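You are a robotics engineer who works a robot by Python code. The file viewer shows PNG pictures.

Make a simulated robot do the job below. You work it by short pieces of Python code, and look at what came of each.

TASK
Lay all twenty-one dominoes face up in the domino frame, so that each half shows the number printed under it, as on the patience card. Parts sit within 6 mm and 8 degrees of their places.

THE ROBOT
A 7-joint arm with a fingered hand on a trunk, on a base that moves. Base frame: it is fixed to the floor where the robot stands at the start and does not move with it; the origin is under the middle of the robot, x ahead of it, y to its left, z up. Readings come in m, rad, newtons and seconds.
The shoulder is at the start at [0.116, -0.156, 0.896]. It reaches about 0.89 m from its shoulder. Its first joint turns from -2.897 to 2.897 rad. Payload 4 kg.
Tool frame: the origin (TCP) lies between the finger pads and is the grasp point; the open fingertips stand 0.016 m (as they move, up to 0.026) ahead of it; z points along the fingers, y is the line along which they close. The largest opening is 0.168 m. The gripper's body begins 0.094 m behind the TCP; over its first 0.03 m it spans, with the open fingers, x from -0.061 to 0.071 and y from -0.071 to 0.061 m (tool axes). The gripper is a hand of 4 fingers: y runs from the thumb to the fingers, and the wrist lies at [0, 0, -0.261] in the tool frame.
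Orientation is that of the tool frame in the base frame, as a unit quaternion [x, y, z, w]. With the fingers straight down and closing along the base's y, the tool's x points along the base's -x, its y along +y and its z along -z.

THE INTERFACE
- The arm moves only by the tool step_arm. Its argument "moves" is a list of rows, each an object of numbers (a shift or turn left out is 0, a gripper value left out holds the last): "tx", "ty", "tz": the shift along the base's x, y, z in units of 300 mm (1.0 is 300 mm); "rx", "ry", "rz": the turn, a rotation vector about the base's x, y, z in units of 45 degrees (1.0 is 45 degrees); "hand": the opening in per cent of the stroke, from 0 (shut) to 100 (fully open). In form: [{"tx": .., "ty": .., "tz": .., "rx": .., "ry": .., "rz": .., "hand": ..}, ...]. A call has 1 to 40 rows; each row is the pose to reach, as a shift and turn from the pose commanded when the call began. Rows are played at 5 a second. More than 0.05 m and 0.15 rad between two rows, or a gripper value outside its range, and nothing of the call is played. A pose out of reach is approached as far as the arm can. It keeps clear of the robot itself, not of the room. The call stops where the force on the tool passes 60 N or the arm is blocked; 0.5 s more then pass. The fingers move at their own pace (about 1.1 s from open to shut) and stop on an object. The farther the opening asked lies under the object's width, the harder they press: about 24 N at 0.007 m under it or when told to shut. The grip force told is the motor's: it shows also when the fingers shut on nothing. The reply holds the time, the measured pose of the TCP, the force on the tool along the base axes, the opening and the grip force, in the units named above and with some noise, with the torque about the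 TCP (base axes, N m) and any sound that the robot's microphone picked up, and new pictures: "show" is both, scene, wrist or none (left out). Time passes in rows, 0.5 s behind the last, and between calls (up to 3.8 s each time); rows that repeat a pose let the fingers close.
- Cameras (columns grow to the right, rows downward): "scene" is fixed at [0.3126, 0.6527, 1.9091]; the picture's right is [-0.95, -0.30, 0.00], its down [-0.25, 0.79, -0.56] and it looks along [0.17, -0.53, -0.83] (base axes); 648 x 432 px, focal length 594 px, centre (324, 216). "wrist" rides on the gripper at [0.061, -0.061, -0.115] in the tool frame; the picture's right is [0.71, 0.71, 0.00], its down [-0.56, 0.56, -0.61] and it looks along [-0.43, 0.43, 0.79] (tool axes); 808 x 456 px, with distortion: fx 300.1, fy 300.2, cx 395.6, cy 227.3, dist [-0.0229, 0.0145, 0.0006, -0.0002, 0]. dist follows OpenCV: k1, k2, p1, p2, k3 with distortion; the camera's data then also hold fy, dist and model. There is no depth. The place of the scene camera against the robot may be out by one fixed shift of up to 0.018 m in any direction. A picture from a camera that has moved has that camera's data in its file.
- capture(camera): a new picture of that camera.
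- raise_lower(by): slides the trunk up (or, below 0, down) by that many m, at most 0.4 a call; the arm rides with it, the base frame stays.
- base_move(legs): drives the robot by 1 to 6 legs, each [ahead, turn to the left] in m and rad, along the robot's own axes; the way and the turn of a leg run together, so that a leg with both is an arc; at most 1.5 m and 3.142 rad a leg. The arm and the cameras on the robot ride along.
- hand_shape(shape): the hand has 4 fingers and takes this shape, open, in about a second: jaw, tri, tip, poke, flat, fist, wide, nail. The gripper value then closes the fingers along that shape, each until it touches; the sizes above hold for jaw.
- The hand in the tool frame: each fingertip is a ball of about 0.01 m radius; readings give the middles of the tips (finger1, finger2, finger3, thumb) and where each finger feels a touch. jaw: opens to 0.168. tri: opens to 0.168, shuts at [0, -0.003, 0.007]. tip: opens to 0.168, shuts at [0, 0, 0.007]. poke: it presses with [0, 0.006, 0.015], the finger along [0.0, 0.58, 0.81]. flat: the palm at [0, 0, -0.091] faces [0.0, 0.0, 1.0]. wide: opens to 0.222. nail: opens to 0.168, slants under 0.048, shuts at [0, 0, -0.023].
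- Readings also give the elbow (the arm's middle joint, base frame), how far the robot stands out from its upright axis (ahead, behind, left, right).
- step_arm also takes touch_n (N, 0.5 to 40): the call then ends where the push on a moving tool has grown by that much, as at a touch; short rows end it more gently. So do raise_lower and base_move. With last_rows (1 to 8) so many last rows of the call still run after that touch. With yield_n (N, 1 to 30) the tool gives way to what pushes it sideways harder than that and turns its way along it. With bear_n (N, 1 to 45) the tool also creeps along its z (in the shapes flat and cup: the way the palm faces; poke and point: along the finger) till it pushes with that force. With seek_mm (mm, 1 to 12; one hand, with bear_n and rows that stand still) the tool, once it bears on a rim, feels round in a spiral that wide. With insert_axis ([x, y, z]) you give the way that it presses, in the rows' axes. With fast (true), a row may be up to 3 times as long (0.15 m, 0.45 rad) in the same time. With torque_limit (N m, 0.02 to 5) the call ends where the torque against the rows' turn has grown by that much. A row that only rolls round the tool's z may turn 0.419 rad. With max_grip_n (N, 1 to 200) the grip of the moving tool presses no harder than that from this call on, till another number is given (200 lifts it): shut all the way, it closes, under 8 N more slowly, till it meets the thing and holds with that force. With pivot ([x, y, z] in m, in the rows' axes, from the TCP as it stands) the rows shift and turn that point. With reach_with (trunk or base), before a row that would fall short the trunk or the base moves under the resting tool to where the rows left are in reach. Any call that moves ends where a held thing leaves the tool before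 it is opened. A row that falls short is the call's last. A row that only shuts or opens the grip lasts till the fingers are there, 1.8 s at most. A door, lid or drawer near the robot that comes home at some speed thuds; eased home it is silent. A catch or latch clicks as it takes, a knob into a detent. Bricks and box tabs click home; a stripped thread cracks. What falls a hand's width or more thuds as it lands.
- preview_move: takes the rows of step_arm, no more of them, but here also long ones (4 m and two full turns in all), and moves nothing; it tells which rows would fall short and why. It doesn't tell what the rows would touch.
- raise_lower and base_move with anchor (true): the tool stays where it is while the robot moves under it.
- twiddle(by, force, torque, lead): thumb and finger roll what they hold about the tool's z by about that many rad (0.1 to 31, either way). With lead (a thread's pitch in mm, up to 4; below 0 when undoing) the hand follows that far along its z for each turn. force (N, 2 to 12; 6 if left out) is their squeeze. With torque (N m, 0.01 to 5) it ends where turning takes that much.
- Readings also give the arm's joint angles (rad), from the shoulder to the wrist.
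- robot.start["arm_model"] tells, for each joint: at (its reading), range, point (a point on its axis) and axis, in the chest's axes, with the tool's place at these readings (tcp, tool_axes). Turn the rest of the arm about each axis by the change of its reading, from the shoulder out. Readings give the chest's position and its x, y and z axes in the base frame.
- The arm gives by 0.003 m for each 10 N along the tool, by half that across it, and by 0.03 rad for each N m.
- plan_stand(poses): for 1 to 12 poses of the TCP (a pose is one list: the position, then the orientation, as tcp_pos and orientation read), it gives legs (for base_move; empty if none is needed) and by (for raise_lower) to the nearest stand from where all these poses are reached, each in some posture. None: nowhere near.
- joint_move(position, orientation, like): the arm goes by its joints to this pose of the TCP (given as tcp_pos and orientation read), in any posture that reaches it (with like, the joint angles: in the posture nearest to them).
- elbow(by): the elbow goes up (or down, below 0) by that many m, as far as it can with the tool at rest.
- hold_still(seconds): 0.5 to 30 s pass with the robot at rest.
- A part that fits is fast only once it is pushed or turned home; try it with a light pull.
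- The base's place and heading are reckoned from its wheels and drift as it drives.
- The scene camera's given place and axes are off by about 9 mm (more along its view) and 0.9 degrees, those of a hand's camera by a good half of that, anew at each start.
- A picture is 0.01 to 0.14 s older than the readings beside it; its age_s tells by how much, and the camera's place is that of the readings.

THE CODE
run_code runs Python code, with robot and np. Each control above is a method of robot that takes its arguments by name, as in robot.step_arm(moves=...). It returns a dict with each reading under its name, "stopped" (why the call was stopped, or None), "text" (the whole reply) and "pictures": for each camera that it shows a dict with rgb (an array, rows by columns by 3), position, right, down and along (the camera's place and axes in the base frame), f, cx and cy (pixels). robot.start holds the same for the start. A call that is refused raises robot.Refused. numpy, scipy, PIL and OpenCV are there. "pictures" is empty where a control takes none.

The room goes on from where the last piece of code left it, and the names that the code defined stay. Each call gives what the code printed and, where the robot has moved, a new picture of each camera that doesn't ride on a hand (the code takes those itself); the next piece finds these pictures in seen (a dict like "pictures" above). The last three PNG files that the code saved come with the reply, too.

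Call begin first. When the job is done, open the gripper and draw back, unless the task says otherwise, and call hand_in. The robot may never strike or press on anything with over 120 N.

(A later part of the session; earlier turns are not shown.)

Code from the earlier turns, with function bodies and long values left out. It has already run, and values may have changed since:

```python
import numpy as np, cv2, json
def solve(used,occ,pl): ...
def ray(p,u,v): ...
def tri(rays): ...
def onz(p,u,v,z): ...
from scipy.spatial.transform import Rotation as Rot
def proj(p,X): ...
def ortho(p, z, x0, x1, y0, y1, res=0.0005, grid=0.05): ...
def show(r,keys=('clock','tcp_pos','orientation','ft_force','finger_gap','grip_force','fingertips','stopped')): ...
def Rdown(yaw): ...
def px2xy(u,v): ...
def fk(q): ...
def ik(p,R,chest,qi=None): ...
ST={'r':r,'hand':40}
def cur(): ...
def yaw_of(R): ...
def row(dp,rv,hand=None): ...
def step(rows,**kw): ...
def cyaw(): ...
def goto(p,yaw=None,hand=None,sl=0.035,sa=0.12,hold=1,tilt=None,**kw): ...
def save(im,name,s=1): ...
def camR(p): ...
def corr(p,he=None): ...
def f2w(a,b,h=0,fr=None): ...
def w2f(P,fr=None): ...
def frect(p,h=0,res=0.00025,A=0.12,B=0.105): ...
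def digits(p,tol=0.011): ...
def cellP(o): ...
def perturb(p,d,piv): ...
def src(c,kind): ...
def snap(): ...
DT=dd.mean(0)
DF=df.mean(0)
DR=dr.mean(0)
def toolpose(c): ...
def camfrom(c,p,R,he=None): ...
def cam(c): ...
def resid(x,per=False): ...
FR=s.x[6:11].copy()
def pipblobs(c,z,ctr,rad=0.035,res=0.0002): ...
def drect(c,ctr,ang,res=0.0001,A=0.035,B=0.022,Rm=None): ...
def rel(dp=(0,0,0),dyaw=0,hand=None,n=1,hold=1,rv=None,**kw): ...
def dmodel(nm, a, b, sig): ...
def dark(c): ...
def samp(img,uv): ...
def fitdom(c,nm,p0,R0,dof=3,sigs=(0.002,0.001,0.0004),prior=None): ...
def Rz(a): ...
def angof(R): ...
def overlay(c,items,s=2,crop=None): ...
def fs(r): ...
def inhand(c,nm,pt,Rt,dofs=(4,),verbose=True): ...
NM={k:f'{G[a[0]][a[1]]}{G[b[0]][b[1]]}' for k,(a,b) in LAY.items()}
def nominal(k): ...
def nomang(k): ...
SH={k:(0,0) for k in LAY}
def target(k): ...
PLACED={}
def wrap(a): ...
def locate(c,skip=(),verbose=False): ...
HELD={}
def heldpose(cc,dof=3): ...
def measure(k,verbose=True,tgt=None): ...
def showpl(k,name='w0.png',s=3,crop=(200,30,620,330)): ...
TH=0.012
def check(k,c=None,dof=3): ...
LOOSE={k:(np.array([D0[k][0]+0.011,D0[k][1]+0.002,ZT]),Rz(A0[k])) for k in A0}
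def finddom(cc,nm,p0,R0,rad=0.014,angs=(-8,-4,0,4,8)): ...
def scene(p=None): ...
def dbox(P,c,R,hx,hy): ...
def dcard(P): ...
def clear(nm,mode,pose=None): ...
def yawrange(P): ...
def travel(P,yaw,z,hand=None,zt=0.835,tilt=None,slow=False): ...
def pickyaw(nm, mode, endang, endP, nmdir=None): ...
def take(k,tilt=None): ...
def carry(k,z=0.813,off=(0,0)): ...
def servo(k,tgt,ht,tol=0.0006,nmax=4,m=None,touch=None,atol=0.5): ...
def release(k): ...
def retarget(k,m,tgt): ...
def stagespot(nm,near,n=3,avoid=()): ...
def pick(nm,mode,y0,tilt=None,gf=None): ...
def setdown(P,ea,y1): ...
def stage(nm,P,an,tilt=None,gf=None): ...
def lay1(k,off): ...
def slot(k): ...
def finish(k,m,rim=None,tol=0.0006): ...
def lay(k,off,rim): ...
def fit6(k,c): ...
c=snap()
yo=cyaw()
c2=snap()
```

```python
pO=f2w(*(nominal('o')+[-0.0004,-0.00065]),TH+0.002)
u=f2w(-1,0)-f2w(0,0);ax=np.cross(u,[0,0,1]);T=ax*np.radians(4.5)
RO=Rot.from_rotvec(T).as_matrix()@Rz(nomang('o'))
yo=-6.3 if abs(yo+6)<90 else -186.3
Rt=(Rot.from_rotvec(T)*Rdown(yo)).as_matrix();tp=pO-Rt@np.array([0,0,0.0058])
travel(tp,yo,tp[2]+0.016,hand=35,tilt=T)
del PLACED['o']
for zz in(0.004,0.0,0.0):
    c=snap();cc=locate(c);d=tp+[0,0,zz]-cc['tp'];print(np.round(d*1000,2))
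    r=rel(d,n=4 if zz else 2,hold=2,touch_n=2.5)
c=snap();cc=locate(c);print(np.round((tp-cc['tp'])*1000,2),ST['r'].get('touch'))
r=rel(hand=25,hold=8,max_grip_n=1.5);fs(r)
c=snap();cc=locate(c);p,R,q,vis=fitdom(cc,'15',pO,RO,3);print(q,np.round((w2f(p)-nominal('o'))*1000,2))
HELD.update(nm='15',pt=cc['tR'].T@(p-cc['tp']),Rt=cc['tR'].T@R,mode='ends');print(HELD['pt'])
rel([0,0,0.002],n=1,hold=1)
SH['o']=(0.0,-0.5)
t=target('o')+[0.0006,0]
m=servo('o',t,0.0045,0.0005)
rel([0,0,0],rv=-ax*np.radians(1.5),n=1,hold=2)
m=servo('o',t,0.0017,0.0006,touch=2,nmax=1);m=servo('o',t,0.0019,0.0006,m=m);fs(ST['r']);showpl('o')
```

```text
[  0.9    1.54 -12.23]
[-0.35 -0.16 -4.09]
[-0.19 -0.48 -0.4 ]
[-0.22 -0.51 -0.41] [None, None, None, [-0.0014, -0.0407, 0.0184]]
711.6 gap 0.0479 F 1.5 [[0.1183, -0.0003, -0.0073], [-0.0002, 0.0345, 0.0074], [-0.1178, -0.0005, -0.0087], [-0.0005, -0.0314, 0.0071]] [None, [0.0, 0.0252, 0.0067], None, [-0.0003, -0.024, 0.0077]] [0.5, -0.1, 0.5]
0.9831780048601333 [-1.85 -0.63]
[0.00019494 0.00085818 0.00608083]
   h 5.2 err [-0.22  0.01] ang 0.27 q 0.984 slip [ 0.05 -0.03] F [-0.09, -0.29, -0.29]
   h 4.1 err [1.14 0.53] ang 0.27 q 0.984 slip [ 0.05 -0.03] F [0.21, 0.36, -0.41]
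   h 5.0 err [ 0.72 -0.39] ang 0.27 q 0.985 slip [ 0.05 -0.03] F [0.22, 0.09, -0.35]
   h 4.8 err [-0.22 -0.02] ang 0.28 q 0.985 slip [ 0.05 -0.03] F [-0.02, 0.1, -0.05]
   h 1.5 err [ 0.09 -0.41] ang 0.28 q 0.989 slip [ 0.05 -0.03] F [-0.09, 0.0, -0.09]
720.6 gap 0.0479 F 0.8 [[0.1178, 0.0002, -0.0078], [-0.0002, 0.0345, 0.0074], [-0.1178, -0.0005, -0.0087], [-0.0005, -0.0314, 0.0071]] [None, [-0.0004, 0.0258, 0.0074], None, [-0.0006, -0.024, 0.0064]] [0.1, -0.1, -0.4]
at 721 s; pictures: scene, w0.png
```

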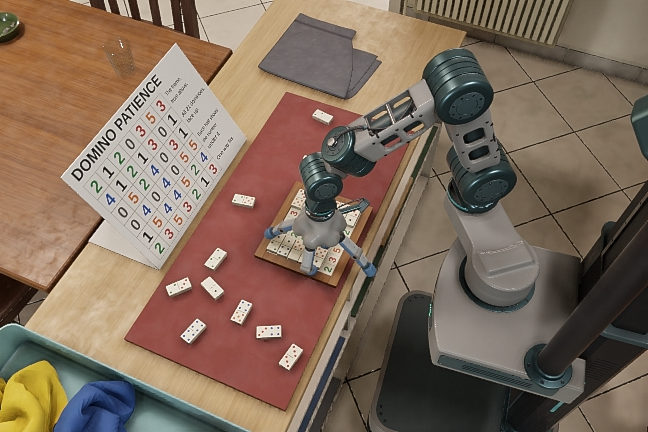

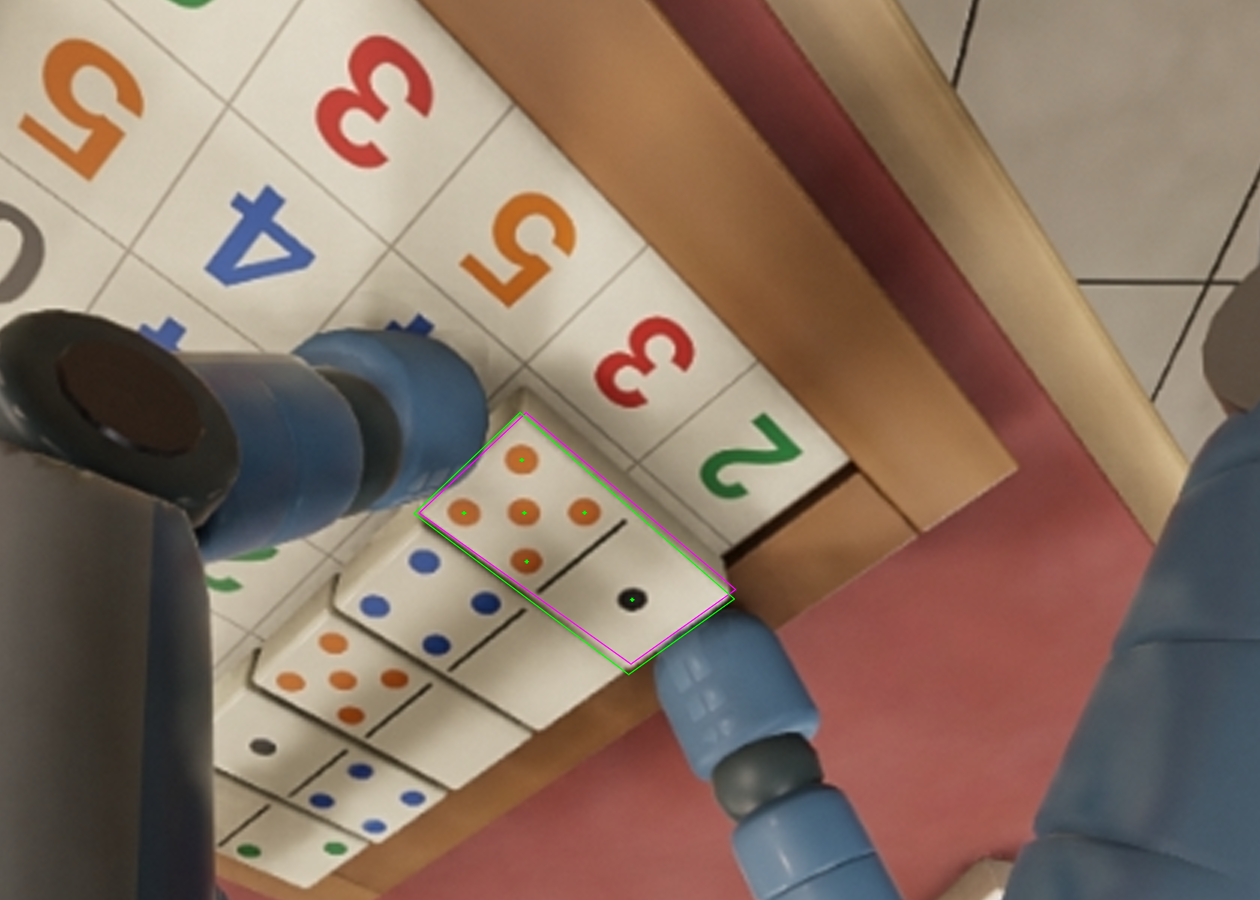

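```python
SH['o']=(-0.5,-0.5)
m=servo('o',target('o')+[0.00035,0],0.0019,0.0005,nmax=2)
release('o');fit6('o',snap())
def finish(k,m,rim=None,tol=0.0006):
    t=target(k);t1=t
    if rim is not None:
        u=f2w(*rim)-f2w(0,0);ax=np.cross(u,[0,0,1])
        rel(-u*0.0008,rv=ax*np.radians(3.0),n=2,hold=2)
        t=t-np.array(rim)*0.00035;t1=t-np.array(rim)*0.0011
        m=servo(k,t1,0.0055,0.0006,nmax=3);hf=0.0017
    else: hf=0.0004
    m=servo(k,t1,hf,tol,m=m,touch=2,nmax=1)
    if m[2]>hf+0.0016 or (m[2]>hf+0.0006 and ST['r']['mean force'][2]>1.0):print('  HIGH');return m[0],m[1],0.0099,m[3]
    m=servo(k,t,hf+0.0002,tol,m=retarget(k,m,t),nmax=4)
    print('  before release: touch',ST['r'].get('touch'),'F',ST['r']['mean force'])
    return m
sp=stagespot('23',LOOSE['23'][0],6);print(sp,clear('23','side'))
```

```text
h 1.4 err [-0.1  -0.02] ang 0.24 q 0.989 slip [ 0.05 -0.03] F [-0.18, -0.08, -0.48]
  laid o 15 vs target [-0.07 -0.11] vs nominal [-0.57 -0.61] ang 0.15 dz 0.0 q 0.989 1.0
  released; tips [[0.1238, -0.0005, -0.0131], [0.0, 0.0379, 0.0072], [-0.1247, 0.0001, -0.0114], [-0.0005, -0.0366, 0.0071]]
  laid o 15 vs target [-0.08 -0.1 ] vs nominal [-0.58 -0.6 ] ang 0.2 dz 0.0 q 0.992 1.0
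o vs nominal [-0.61 -0.62] dz -0.05 pitch(+a end up) -0.33 roll -0.19 ang 0.31 q 0.992 1.0
[(np.float64(5.888811100211889), 17, np.float64(0.635), np.float64(0.29), 150), (np.float64(2.0897546590339022), 16, np.float64(0.59), np.float64(0.305), 150), (np.float64(1.470662294322974), 10, np.float64(0.665), np.float64(0.14), 0), (np.float64(1.287234573087332), 16, np.float64(0.575), np.float64(0.305), 150), (np.float64(1.286436579894077), 9, np.float64(0.68), np.float64(0.14), 0), (np.float64(-0.11118889978811097), 11, np.float64(0.635), np.float64(0.29), 165)] {'card': 38, 'side-frame': 67, 'side-placed': 69, 'pinch-frame': 165, 'pinch-dom': 35, 'side-dom': 12}
at 726 s; pictures: scene
```

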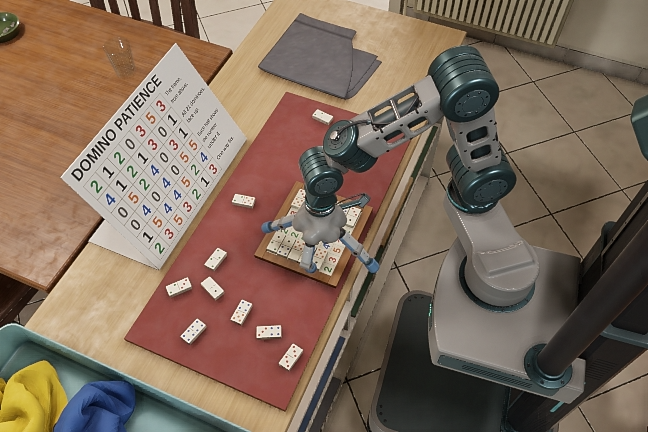

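```python
stage('23',(0.62,-0.295),45)
L=slot('t');SH['t']=(-0.5,(L[3]-L[2])/2-0.1)
lay('t',(0,1.8),(-1,0));fit6('t',snap())
```

```text
pick 23 side {'card': 38, 'side-frame': 67, 'side-placed': 69, 'pinch-frame': 165, 'pinch-dom': 35, 'side-dom': 12}
  look [ 0.23  0.27 -6.13] -0.26 q 0.982 0.97
  lifted: inhand [ 0.36 -0.04  6.13] change [ 0.02 -0.02 -0.  ] q 0.979 gap 0.0229 F 1.2 side z -0.0096 -0.0088
  set down 23 [ 0.6215 -0.2958  0.7745] -134.5 0.987
slot t {'L': (1.6, 'rim'), 'R': (81.4, 'u'), 'U': (1.7, 'o'), 'D': (1.0, 'rim')}
pick 23 ends {'card': 142, 'side-frame': 85, 'side-placed': 86, 'pinch-frame': 111, 'pinch-dom': 26, 'side-dom': 18}
  look [ 1.4   0.4  -6.17] 0.12 q 0.991 0.96
  lifted: inhand [-0.73  1.28  6.16] change [ 0.01  0.   -0.  ] q 0.989 gap 0.0469 F 1.2 side z -0.0097 -0.0099
  locate: digits 4 doms im corr [-0.21  0.45 -1.59  0.07  0.08 -0.04] rms 0.11
  t err a,b mm [ 0.04 -0.52] ang 0.01 h 20.7 q 0.982 0.98 inhand [-0.79  1.37  6.16] side z -0.0097 -0.0099
   h 15.2 err [-0.85 -0.15] ang 0.03 q 0.981 slip [-0.06  0.09] F [-0.04, -0.21, -0.48]
   h 14.1 err [ 0.03 -0.56] ang 0.03 q 0.982 slip [-0.06  0.09] F [0.28, 0.28, -0.15]
   h 7.0 err [1.46 0.26] ang 0.02 q 0.982 slip [-0.05  0.09] F [0.04, -0.22, -0.32]
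   h 4.9 err [-0.24  0.65] ang 0.03 q 0.982 slip [-0.05  0.09] F [-0.08, -0.28, -0.1]
   h 5.7 err [-0.67 -0.29] ang 0.06 q 0.983 slip [-0.06  0.09] F [0.06, -0.46, -0.19]
   h 4.5 err [-0.68 -0.33] ang 0.06 q 0.982 slip [-0.06  0.09] F [0.38, -0.14, -0.27]
   h 6.0 err [0.74 0.54] ang 0.02 q 0.982 slip [-0.06  0.09] F [-0.01, 0.19, -0.05]
   h 5.6 err [0.3 0.6] ang -0.33 q 0.979 slip [-0.06  0.07] F [-0.33, 0.33, -0.15]
   h 5.5 err [0.26 0.59] ang 0.16 q 0.979 slip [-0.06  0.07] F [-0.07, -0.07, -0.16]
   h 5.3 err [ 0.07 -1.02] ang 0.18 q 0.98 slip [-0.06  0.07] F [-0.14, -0.33, -0.22]
   h 1.6 err [ 0.44 -0.11] ang 0.18 q 0.976 slip [-0.06  0.07] F [-0.3, 0.3, -0.42]
   h 1.5 err [0.61 0.24] ang 0.19 q 0.978 slip [-0.06  0.07] F [0.41, 0.11, -0.53]
   h 2.3 err [-0.72 -0.27] ang 0.18 q 0.979 slip [-0.06  0.07] F [0.17, 0.34, -0.23]
   h 2.3 err [-0.32  0.63] ang 0.17 q 0.977 slip [-0.06  0.07] F [0.32, 0.16, -0.36]
   h 2.1 err [ 0.19 -0.73] ang 0.18 q 0.979 slip [-0.06  0.07] F [0.18, 0.31, -0.54]
  before release: touch [None, [0.0, 0.0263, 0.0066], None, [0.0003, -0.0237, 0.0072]] F [0.18, 0.31, -0.54]
  laid t 23 vs target [ 0.25 -0.8 ] vs nominal [-0.25 -1.26] ang 0.32 dz 0.0 q 0.984 1.0
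  released; tips [[0.1235, 0.0, -0.0123], [-0.0001, 0.0374, 0.0071], [-0.1236, -0.0002, -0.0112], [-0.0001, -0.0379, 0.0073]]
  laid t 23 vs target [ 0.18 -0.8 ] vs nominal [-0.32 -1.26] ang 0.31 dz 0.0 q 0.988 1.0
t vs nominal [-0.26 -1.2 ] dz 0.12 pitch(+a end up) -0.26 roll -0.17 ang 0.49 q 0.989 1.0
at 802 s; pictures: scene, w0.png, t.png
```

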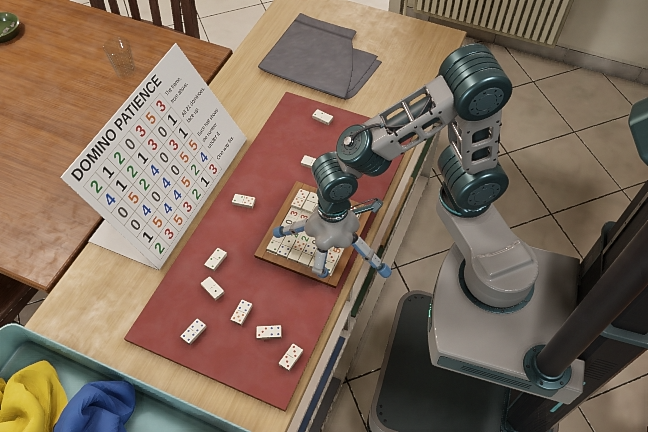

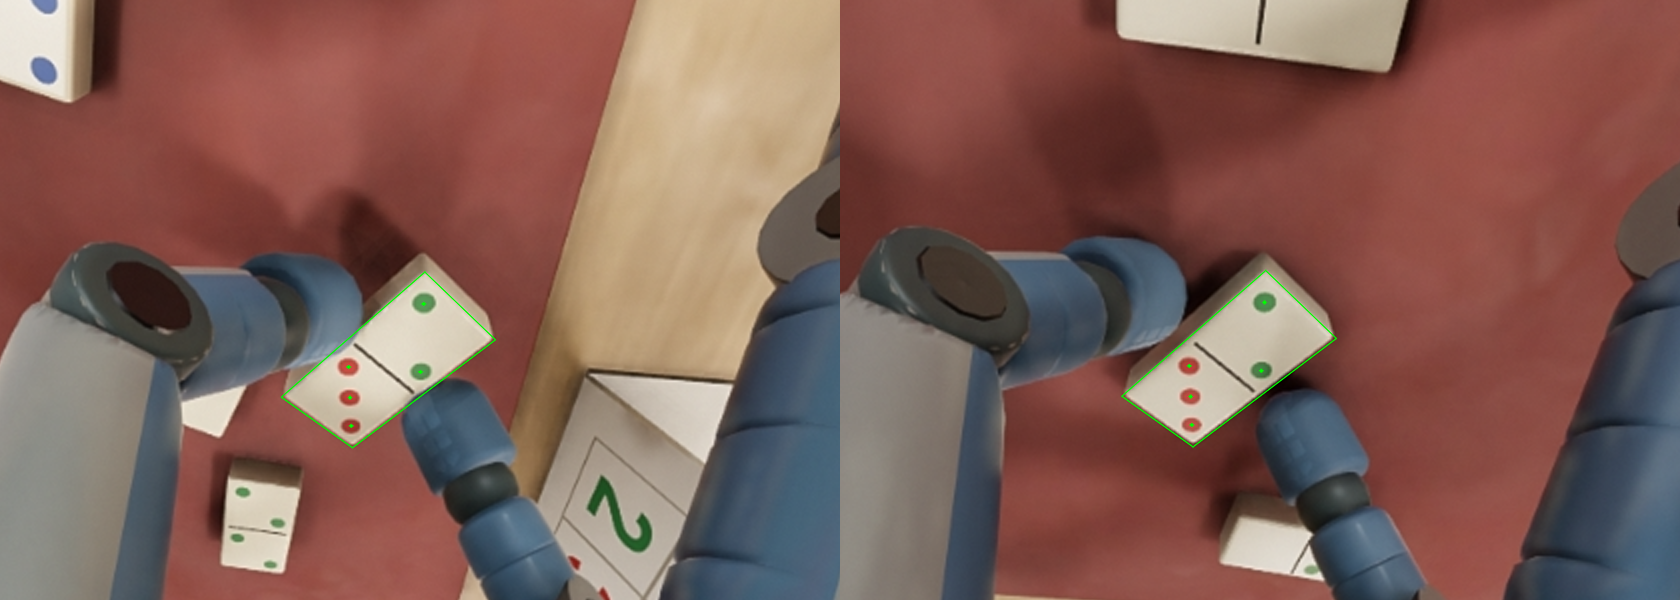

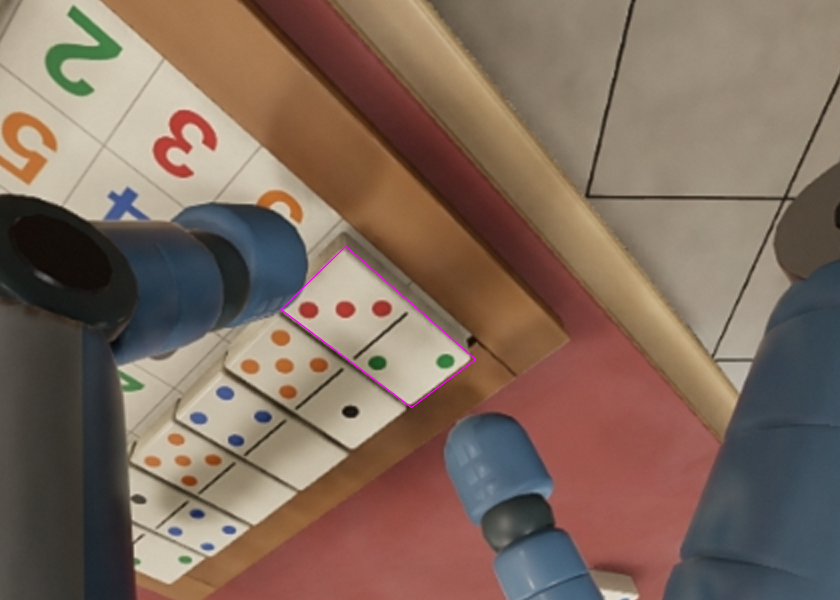

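```python
def survey(views=((-45,0.0,0.012),(-135,0.0,0.0),(45,0.0,0.0),(-215,0,-0.005)),z=0.865,update=True):
    cs=[]
    for y,a,b in views:
        travel(f2w(a,b),y,z,hand=80,zt=0.85);c=snap();cs.append(locate(c))
    out={}
    for k,(p0,R0) in PLACED.items():
        F=[]
        for cc in cs:
            u=proj(cc,p0)
            if not(200<u[0]<620 and 15<u[1]<370):continue
            p,R,q,vis=fitdom(cc,NM[k],p0,R0,3,sigs=(0.0012,0.0005,0.0004))
            if q>0.8 and vis>0.88:F.append((cc,p,R,q))
        if not F:print(k,'not seen');continue
        p=np.mean([f[1] for f in F],0);an=nomang(k)+np.mean([wrap(angof(f[2])-nomang(k)) for f in F]);hs=''
        if len(F)>1:
            E=[tri([ray(cc,*proj(cc,pp+s_*0.0126*RR[:,0])) for cc,pp,RR,q in F])[0][2]-FR[2]-TH for s_ in(-1,1)];hs=np.round(np.array(E)*1000,2)
        print(k,NM[k],'vs nominal',np.round((w2f(p)-nominal(k))*1000,2),'ang',round(wrap(an-nomang(k)),2),'moved',round(np.linalg.norm(p-p0)*1000,2),'dz halves',hs,'q',[round(float(f[3]),2) for f in F])
        out[k]=(p,Rz(an))
    if update:PLACED.update(out)
    return cs
cs=survey()
save(np.hstack([frect(cs[0],TH,0.0003),frect(cs[1],TH,0.0003)]),'w0.png')
for k in 'bdprcqkjl':
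    nm=''.join(sorted(NM[k]));print(k,nm,'ends',clear(nm,'ends'),'\n      side',clear(nm,'side'));slot(k)
```

```text
g 03 vs nominal [0.32 0.55] ang -0.22 moved 0.05 dz halves [-0.01 -0.04] q [0.97, 0.97, 0.99, 0.99]
h 11 vs nominal [ 0.32 -0.03] ang -0.03 moved 0.01 dz halves [-0.08 -0.03] q [0.98, 0.97, 0.98]
n 55 vs nominal [0.42 0.61] ang -0.08 moved 0.07 dz halves [0.03 0.05] q [0.94, 0.96, 0.99, 0.97]
s 24 vs nominal [ 0.67 -0.41] ang 0.03 moved 0.04 dz halves [-0.02 -0.03] q [0.96, 0.98, 0.96]
u 13 vs nominal [ 0.56 -0.42] ang 0.13 moved 0.05 dz halves [ 0.01 -0.01] q [0.99, 0.97, 0.98, 0.97]
e 53 vs nominal [-0.76 -0.35] ang -0.18 moved 0.01 dz halves [-0.07 -0.09] q [0.97, 0.97, 0.99]
a 21 vs nominal [ 0.44 -0.1 ] ang -0.19 moved 0.12 dz halves [-0.01 -0.04] q [0.97, 0.98, 0.97]
f 41 vs nominal [-1.03 -0.36] ang 0.03 moved 0.06 dz halves [-0.01  0.02] q [0.95, 0.97, 0.95, 0.97]
i 05 vs nominal [-1.27 -0.26] ang 0.21 moved 0.04 dz halves [-0.08 -0.04] q [0.98, 0.99, 0.97]
m 04 vs nominal [-1.36 -0.77] ang 0.17 moved 0.06 dz halves [-0.02  0.01] q [0.97, 0.95, 0.97]
o 15 vs nominal [-0.64 -0.61] ang 0.15 moved 0.06 dz halves [-0.08 -0.04] q [0.99, 0.97, 0.97]
t 23 vs nominal [-0.35 -1.21] ang 0.35 moved 0.06 dz halves [ 0.02 -0.01] q [0.99, 0.97, 0.98]
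b 22 ends {'card': -10, 'side-frame': 65, 'side-placed': 66, 'pinch-frame': 58, 'pinch-dom': 4, 'side-dom': 40} 
      side {'card': 63, 'side-frame': 68, 'side-placed': 70, 'pinch-frame': 53, 'pinch-dom': 33, 'side-dom': 25}
slot b {'L': (1.3, 'a'), 'R': (53.3, 'e'), 'U': (1.6, 'rim'), 'D': (106.2, 'rim')}
d 33 ends {'card': 213, 'side-frame': 166, 'side-placed': 167, 'pinch-frame': 128, 'pinch-dom': 34, 'side-dom': -9} 
      side {'card': 287, 'side-frame': 69, 'side-placed': 70, 'pinch-frame': 163, 'pinch-dom': 15, 'side-dom': 79}
slot d {'L': (53.6, 'a'), 'R': (1.0, 'e'), 'U': (1.6, 'rim'), 'D': (106.2, 'rim')}
p 45 ends {'card': 89, 'side-frame': 143, 'side-placed': 144, 'pinch-frame': 79, 'pinch-dom': 40, 'side-dom': 8} 
      side {'card': 162, 'side-frame': 16, 'side-placed': 18, 'pinch-frame': 120, 'pinch-dom': 12, 'side-dom': 54}
slot p {'L': (2.0, 't'), 'R': (54.6, 'u'), 'U': (106.2, 'rim'), 'D': (1.6, 'rim')}
r 25 ends {'card': 38, 'side-frame': 82, 'side-placed': 83, 'pinch-frame': 41, 'pinch-dom': 131, 'side-dom': 9} 
      side {'card': -25, 'side-frame': -21, 'side-placed': -6, 'pinch-frame': 76, 'pinch-dom': 101, 'side-dom': 126}
slot r {'L': (54.4, 't'), 'R': (2.3, 'u'), 'U': (106.2, 'rim'), 'D': (1.6, 'rim')}
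c 01 ends {'card': 81, 'side-frame': 11, 'side-placed': 12, 'pinch-frame': 111, 'pinch-dom': 14, 'side-dom': 33} 
      side {'card': 22, 'side-frame': 159, 'side-placed': 160, 'pinch-frame': 76, 'pinch-dom': 22, 'side-dom': -4}
slot c {'L': (27.4, 'a'), 'R': (27.1, 'e'), 'U': (1.6, 'rim'), 'D': (106.2, 'rim')}
q 34 ends {'card': 211, 'side-frame': 46, 'side-placed': 47, 'pinch-frame': 119, 'pinch-dom': 15, 'side-dom': 37} 
      side {'card': 185, 'side-frame': 112, 'side-placed': 114, 'pinch-frame': 112, 'pinch-dom': 28, 'side-dom': 7}
slot q {'L': (28.2, 't'), 'R': (28.5, 'u'), 'U': (106.2, 'rim'), 'D': (1.6, 'rim')}
k 44 ends {'card': 68, 'side-frame': 245, 'side-placed': 245, 'pinch-frame': 159, 'pinch-dom': 31, 'side-dom': 57} 
      side {'card': 128, 'side-frame': 99, 'side-placed': 101, 'pinch-frame': 199, 'pinch-dom': 55, 'side-dom': 3}
slot k {'L': (29.2, 'i'), 'R': (27.6, 'g'), 'U': (53.9, 'rim'), 'D': (53.9, 'rim')}
j 02 ends {'card': 123, 'side-frame': 127, 'side-placed': 129, 'pinch-frame': 206, 'pinch-dom': 122, 'side-dom': 25} 
      side {'card': 147, 'side-frame': 214, 'side-placed': 215, 'pinch-frame': 187, 'pinch-dom': 102, 'side-dom': 121}
slot j {'L': (3.0, 'i'), 'R': (53.7, 'g'), 'U': (53.9, 'rim'), 'D': (53.9, 'rim')}
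l 00 ends {'card': 126, 'side-frame': -2, 'side-placed': -1, 'pinch-frame': 61, 'pinch-dom': 128, 'side-dom': 6} 
      side {'card': 62, 'side-frame': 84, 'side-placed': 85, 'pinch-frame': 32, 'pinch-dom': 97, 'side-dom': 143}
slot l {'L': (55.3, 'i'), 'R': (1.4, 'g'), 'U': (53.9, 'rim'), 'D': (53.9, 'rim')}
at 826 s; pictures: scene, w0.png
```

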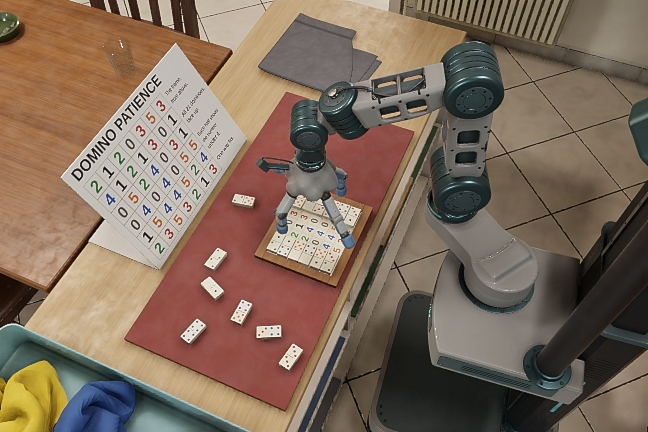

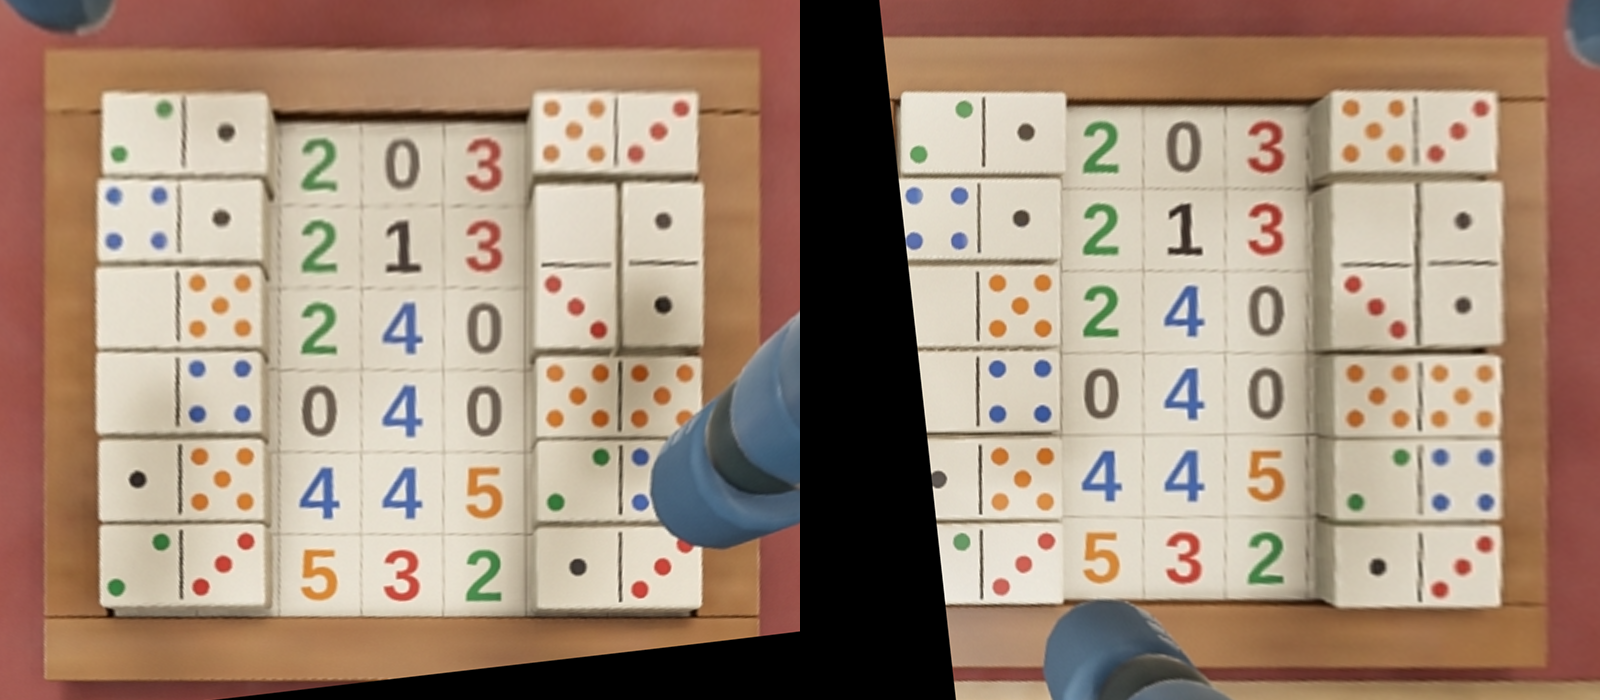

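```python
SH.update(d=(0.8,-0.5),b=(-1.2,-0.5),p=(-1.3,0.5),r=(1.5,0.5))
lay('d',(-2,0),(0,-1));fit6('d',snap())
```

```text
pick 33 ends {'card': 213, 'side-frame': 166, 'side-placed': 167, 'pinch-frame': 128, 'pinch-dom': 34, 'side-dom': -9}
  touch before closing [None, [0.0027, 0.043, 0.0183], None, None]
  look [-0.81 -2.77 -7.41] 0.0 q 0.954 0.99
  lifted: inhand [0.06 2.88 7.41] change [0.03 0.18 0.  ] q 0.958 gap 0.046 F 1.5 side z -0.0102 -0.0091
  locate: digits 8 doms af corr [-1.19  0.62 -2.08  0.22 -0.23  0.04] rms 0.74
  d err a,b mm [0.13 0.35] ang 0.27 h 21.4 q 0.95 0.98 inhand [0.18 3.12 7.41] side z -0.0102 -0.0091
   h 14.9 err [0.13 0.32] ang 0.27 q 0.951 slip [0.12 0.23] F [-0.44, 0.14, -0.22]
   h 6.1 err [0.07 0.03] ang 0.28 q 0.952 slip [0.12 0.23] F [-0.07, 0.18, -0.17]
   h 5.0 err [0.31 0.11] ang 0.26 q 0.951 slip [0.12 0.23] F [0.19, -0.08, -0.31]
   h 5.9 err [-0.05 -0.08] ang 0.23 q 0.951 slip [0.13 0.23] F [0.03, 0.22, -0.32]
   h 1.9 err [-0.03 -0.24] ang 0.21 q 0.95 slip [0.12 0.24] F [0.29, 0.16, -0.37]
   h 1.8 err [-0.03  0.86] ang 0.22 q 0.949 slip [0.12 0.24] F [-0.07, -0.18, -0.39]
   h 1.8 err [-0.04  0.86] ang 0.22 q 0.949 slip [0.12 0.24] F [-0.02, 0.26, 0.02]
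   h 1.7 err [ 0.48 -0.48] ang 0.21 q 0.95 slip [0.13 0.24] F [-0.08, -0.22, -0.35]
   h 1.7 err [ 0.48 -0.48] ang 0.21 q 0.95 slip [0.13 0.24] F [-0.19, -0.06, -0.17]
  before release: touch [None, [0.0005, 0.0275, 0.0069], None, [0.0001, -0.0225, 0.0073]] F [-0.19, -0.06, -0.17]
  laid d 33 vs target [-0.88  1.09] vs nominal [-0.08  0.59] ang 0.53 dz 0.0 q 0.979 0.99
  released; tips [[0.1242, 0.0008, -0.0121], [0.0, 0.0378, 0.0065], [-0.1245, 0.0002, -0.0125], [-0.0003, -0.0379, 0.0076]]
  laid d 33 vs target [-0.87  1.1 ] vs nominal [-0.07  0.6 ] ang 0.51 dz 0.0 q 0.975 1.0
d vs nominal [-0.08  0.62] dz 0.03 pitch(+a end up) -0.81 roll -0.9 ang 0.98 q 0.98 0.99
at 863 s; pictures: scene, d.png
```

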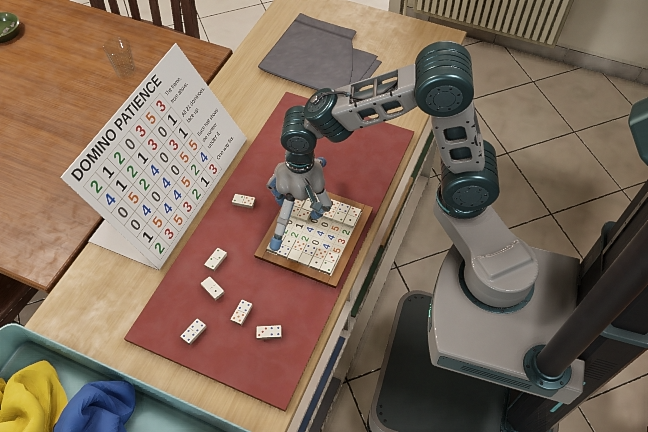

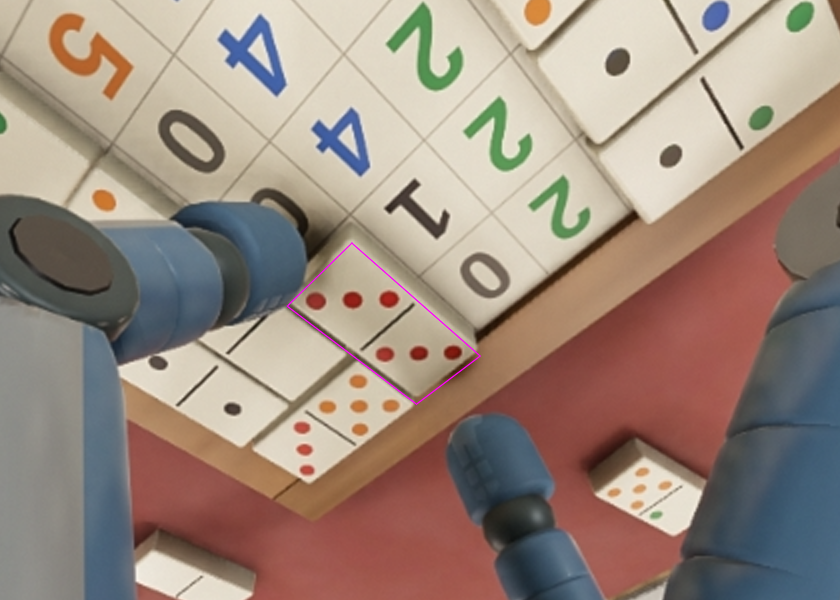

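```python
c=snap();print(ST['r']['text'])
for kind in('cam','tcp','fk'):print(kind,np.round(src(c,kind)[0]+{'cam':-DT,'tcp':0,'fk':DF-DT}[kind],4))
print(np.round(locate(c,verbose=True)['tp'],4))
```

```text
clock: 863.5
tcp_pos: [0.6061, -0.0551, 0.8097]
orientation: [0.744, 0.668, 0.017, 0.019]
ft_force: [-0.6, -1.2, 0.5]
mean force: [0.03, -0.03, 0.26]
ft_torque: [0.0, 0.0, 0.05]
finger_gap: 0.0548
grip_force: 0.0
shape: tip
fingertips: [[0.1242, 0.0008, -0.0121], [0.0, 0.0378, 0.0065], [-0.1245, 0.0002, -0.0125], [-0.0003, -0.0379, 0.0076]]
joint angles: [0.838, -1.056, 0.216, 2.021, 0.024, 0.857, 0.305]
elbow: [0.3522, -0.1046, 1.2201]
trunk travel left (down, up): [-0.455, 0.135]
robot x, y, heading: [0.0925, -0.0008, -0.004]
stands out: [0.596, 0.255, 0.267, 0.267]
chest position: [0.0917, -0.0017, 0.971]
chest axes: [[1.0, -0.0022, 0.0], [0.0022, 1.0, 0.0], [0.0, 0.0, 1.0]]
cam [ 0.6042 -0.0554  0.8096]
tcp [ 0.6061 -0.0551  0.8097]
fk [ 0.6055 -0.0549  0.8154]
  locate: digits 9 doms ead corr [ 0.1  -0.02 -1.81 -0.17 -0.73 -1.2 ] rms 0.18
[ 0.6054 -0.0551  0.8101]
at 864 s; pictures: scene
```

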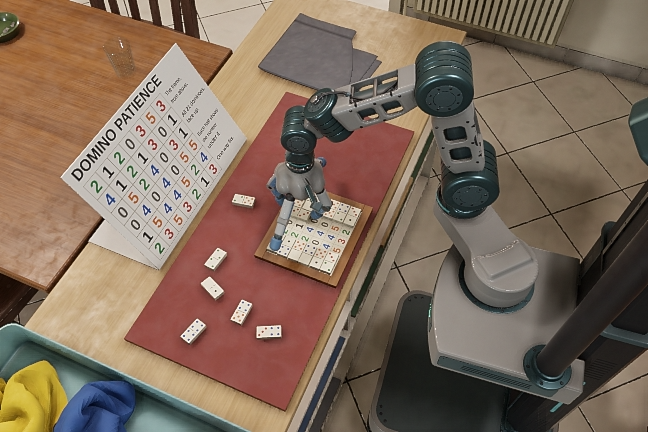

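```python
def snap():
    r=robot.hold_still(seconds=0.5);ST['r']=r
    w=robot.capture(camera='wrist')['pictures']['wrist']
    w['tcp']=np.array(r['tcp_pos']);w['q']=np.array(r['orientation']);w['j']=r['joint angles'];w['tips']=r['fingertips'];w['chest']=np.array(r['chest position']);w['gap']=r['finger_gap']
    w['dz']=-r['trunk travel left (down, up)'][0]-0.4603
    return w
def toolpose(c):
    a,A=src(c,'cam');b,B=src(c,'tcp');d,D=src(c,'fk')
    D=Rot.from_rotvec(DR).as_matrix()@D
    p=0.3*(a-DT)+0.3*b+0.4*(d+DF-DT+[0,0,c.get('dz',0)])
    R=Rot.from_matrix(np.array([A,B,D])).mean(weights=[.35,.25,.4]).as_matrix()
    return p,R
c=snap();locate(c,verbose=True)
stage('22',(0.62,-0.295),45)
slot('b');lay('b',(2,0),(0,-1));fit6('b',snap())
```

```text
locate: digits 9 doms ead corr [ 0.13 -0.04  0.2  -0.4  -0.2  -1.38] rms 0.1
pick 22 side {'card': 63, 'side-frame': 68, 'side-placed': 70, 'pinch-frame': 53, 'pinch-dom': 33, 'side-dom': 25}
  look [ 1.6   0.06 -6.77] 0.31 q 0.976 0.88
  lifted: inhand [0.47 1.51 6.77] change [ 0.08 -0.12 -0.  ] q 0.975 gap 0.0224 F 1.8 side z -0.0095 -0.0079
  set down 22 [ 0.621  -0.2957  0.7745] -135.3 0.978
slot b {'L': (1.3, 'a'), 'R': (27.0, 'd'), 'U': (1.6, 'rim'), 'D': (106.2, 'rim')}
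pick 22 ends {'card': 142, 'side-frame': 84, 'side-placed': 85, 'pinch-frame': 111, 'pinch-dom': 26, 'side-dom': 16}
  look [-0.07  0.57 -5.32] -0.17 q 0.985 0.97
  lifted: inhand [0.46 0.37 5.32] change [ 0.01 -0.01  0.  ] q 0.985 gap 0.0475 F 1.2 side z -0.0094 -0.0077
  locate: digits 6 doms eafid corr [-0.54 -0.12  0.22  0.25  0.34  0.81] rms 0.08
  b err a,b mm [ 0.76 -1.13] ang -0.05 h 23.9 q 0.963 0.98 inhand [0.47 0.41 5.32] side z -0.0094 -0.0077
   h 15.2 err [-0.19 -0.41] ang -0.03 q 0.963 slip [0.02 0.04] F [0.21, 0.05, -0.31]
   h 14.4 err [-0.04 -0.  ] ang -0.02 q 0.963 slip [0.02 0.04] F [-0.2, -0.51, -0.61]
   h 5.8 err [0.04 0.07] ang -0.03 q 0.963 slip [0.01 0.04] F [0.22, -0.23, -0.32]
   h 5.6 err [-0.18 -0.07] ang -0.06 q 0.964 slip [0.01 0.04] F [-0.55, -0.26, 0.17]
   h 5.5 err [-0.61 -0.47] ang 0.01 q 0.965 slip [0.01 0.03] F [0.09, -0.3, 0.05]
   h 5.4 err [0.66 0.03] ang -0.04 q 0.966 slip [0.02 0.03] F [0.26, 0.12, -0.28]
   h 5.2 err [-0.65 -0.53] ang -0.02 q 0.965 slip [0.02 0.03] F [0.13, 0.05, 0.3]
STOPPED stopped in row 4: the force on the tool changed by as much as was asked; the commanded pose now lies on the row's line, as far along as the tool got
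   h 1.7 err [ 0.77 -0.33] ang -0.05 q 0.965 slip [0.01 0.02] F [-0.08, 0.23, -0.52]
   h 1.7 err [ 0.33 -0.2 ] ang -0.04 q 0.964 slip [0.01 0.02] F [-0.18, 0.08, 0.16]
  before release: touch [None, [0.0008, 0.0278, 0.0075], None, [-0.0006, -0.0242, 0.0074]] F [-0.18, 0.08, 0.16]
  laid b 22 vs target [ 0.31 -0.32] vs nominal [-0.89 -0.82] ang 0.04 dz 0.0 q 0.969 0.99
  released; tips [[0.1207, 0.0, -0.0094], [-0.0005, 0.0371, 0.0072], [-0.1178, 0.0001, -0.0077], [0.0006, -0.0379, 0.007]]
  laid b 22 vs target [ 0.32 -0.3 ] vs nominal [-0.88 -0.8 ] ang 0.08 dz 0.0 q 0.967 0.99
b vs nominal [-0.84 -0.83] dz -0.08 pitch(+a end up) -0.89 roll -0.54 ang 0.53 q 0.969 0.99
at 929 s; pictures: scene, w0.png, b.png
```

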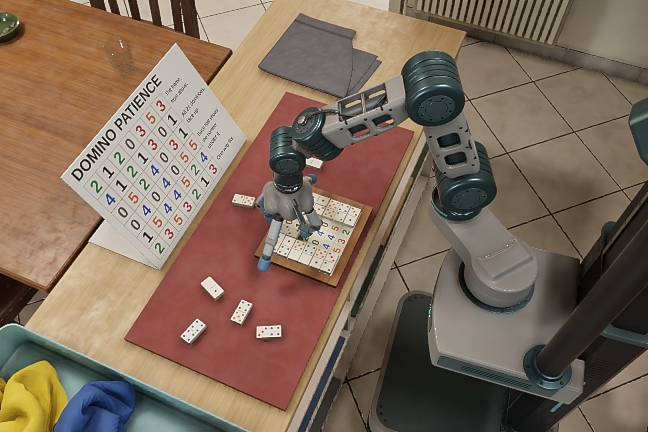

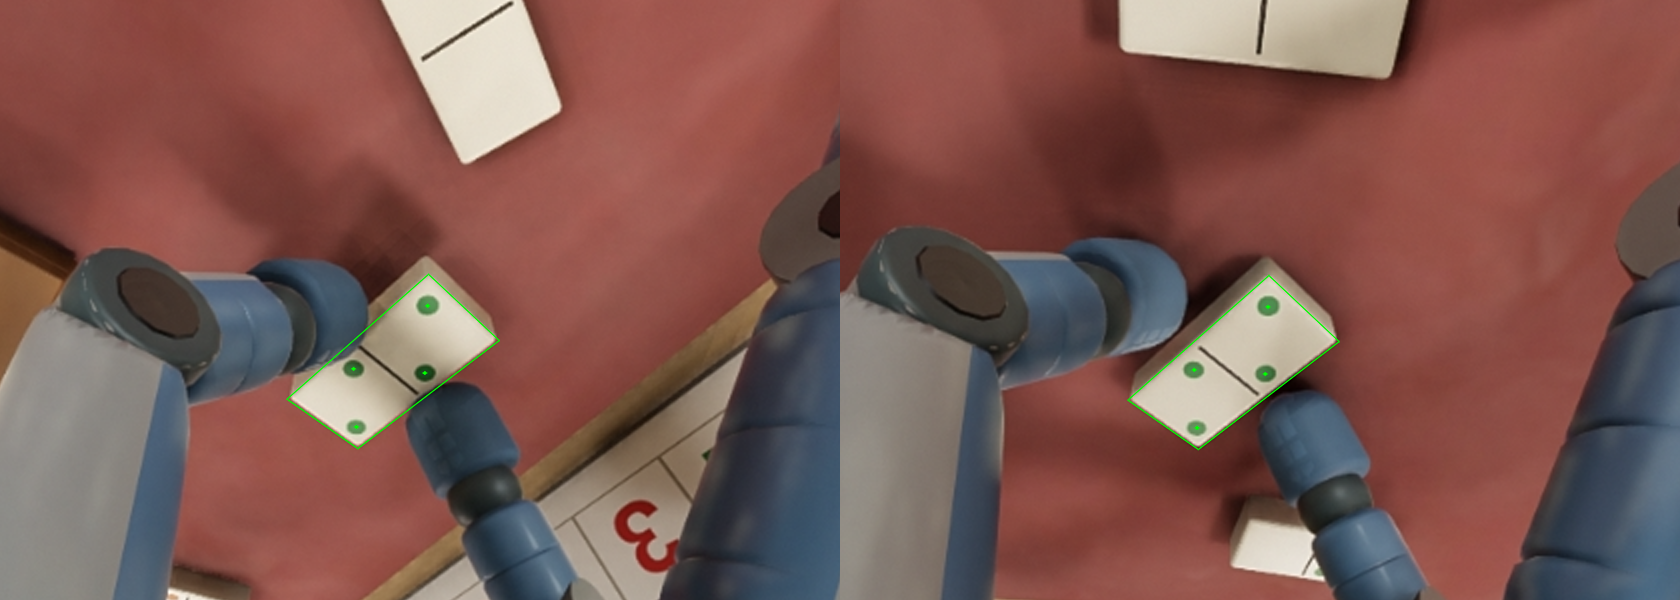

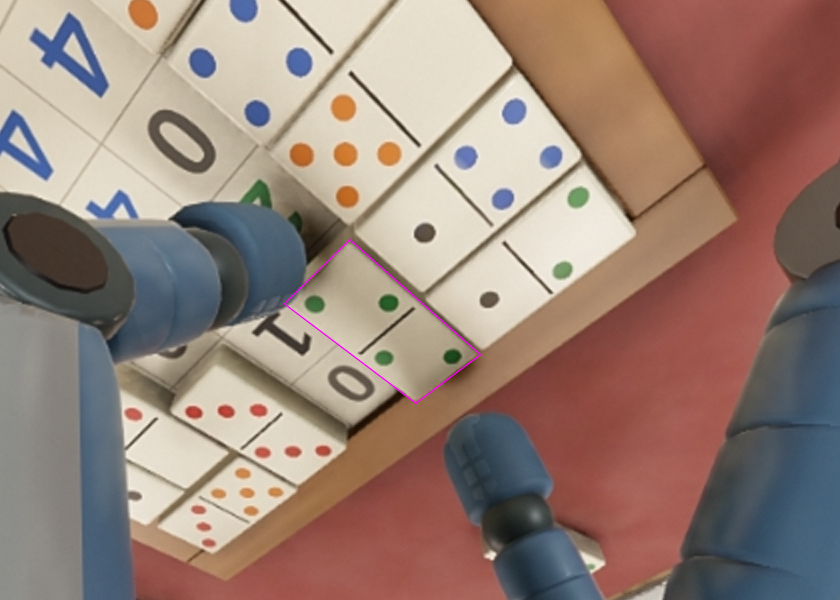

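```python
def lay1(k,off):
    off=np.array(off)/1000
    carry(k,off=off);t=target(k)+off;m=measure(k,True,t)
    m=servo(k,t,0.0137,0.0005,m=m,nmax=5)
    for hh in(0.0105,0.006):
        m=servo(k,t,hh,0.0008,nmax=1,m=m,touch=2.5)
        p,R=ST['hp'];cc=ST['cc'];sl=np.linalg.norm((cc['tR'].T@(p-cc['tp'])-HELD['pt'])[:2])
        if sl>0.0007 or m[2]>hh+0.002:showpl(k);raise RuntimeError('met something')
    t=target(k)
    return servo(k,t,0.0055,0.0007,m=retarget(k,m,t),nmax=2)
L=slot('c');SH['c']=((L[1]-L[0])/2,-0.4)
lay('c',(0,0),(0,-1));fit6('c',snap())
```

```text
slot c {'L': (2.0, 'b'), 'R': (0.9, 'd'), 'U': (1.6, 'rim'), 'D': (106.2, 'rim')}
pick 01 ends {'card': 81, 'side-frame': 11, 'side-placed': 12, 'pinch-frame': 111, 'pinch-dom': 24, 'side-dom': 33}
  look [ 0.64 -0.09 -6.11] 0.03 q 0.982 0.9
  lifted: inhand [0.22 0.56 6.11] change [-0.   -0.01 -0.  ] q 0.983 gap 0.0492 F 1.4 side z -0.0107 -0.0097
  locate: digits 6 doms eafb corr [ 0.14  0.11  0.17 -0.22  0.49 -1.8 ] rms 0.34
  c err a,b mm [-0.07  0.71] ang -0.27 h 22.9 q 0.976 0.98 inhand [0.27 0.55 6.11] side z -0.0107 -0.0097
   h 14.2 err [-0.17  0.27] ang -0.29 q 0.976 slip [ 0.04 -0.01] F [0.16, -0.2, -0.03]
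   h 9.7 err [-0.3  -0.07] ang -0.28 q 0.977 slip [ 0.05 -0.01] F [0.14, 0.08, -0.15]
   h 7.0 err [0.1  0.75] ang -0.28 q 0.978 slip [ 0.05 -0.01] F [-0.05, -0.19, -0.41]
   h 4.8 err [ 0.59 -0.57] ang -0.26 q 0.978 slip [ 0.05 -0.01] F [0.2, 0.23, -0.62]
   h 5.7 err [-0.32 -0.2 ] ang -0.25 q 0.978 slip [ 0.05 -0.01] F [-0.09, 0.08, -0.21]
   h 5.1 err [0.66 0.04] ang -0.24 q 0.98 slip [ 0.05 -0.02] F [-0.04, 0.12, -0.24]
   h 6.0 err [-0.29  0.4 ] ang -0.23 q 0.981 slip [ 0.06 -0.02] F [-0.03, -0.01, 0.08]
   h 1.5 err [0.03 0.97] ang -0.24 q 0.98 slip [ 0.06 -0.02] F [-0.33, 0.15, -0.3]
   h 1.3 err [ 0.14 -0.18] ang -0.24 q 0.98 slip [ 0.06 -0.05] F [-0.09, -0.03, -0.44]
  before release: touch [None, [-0.0001, 0.0252, 0.0075], None, [0.0, -0.0252, 0.0057]] F [-0.09, -0.03, -0.44]
  laid c 01 vs target [0.04 0.36] vs nominal [-0.53 -0.04] ang -0.46 dz 0.0 q 0.98 0.99
  released; tips [[0.1241, -0.0001, -0.012], [0.0007, 0.0368, 0.0065], [-0.124, 0.0, -0.0123], [-0.0002, -0.0367, 0.0056]]
  laid c 01 vs target [0.01 0.36] vs nominal [-0.56 -0.04] ang -0.44 dz 0.0 q 0.919 0.98
c vs nominal [-0.73  0.02] dz 0.13 pitch(+a end up) -0.26 roll -1.67 ang 0.3 q 0.914 0.98
at 966 s; pictures: scene, c.png
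```

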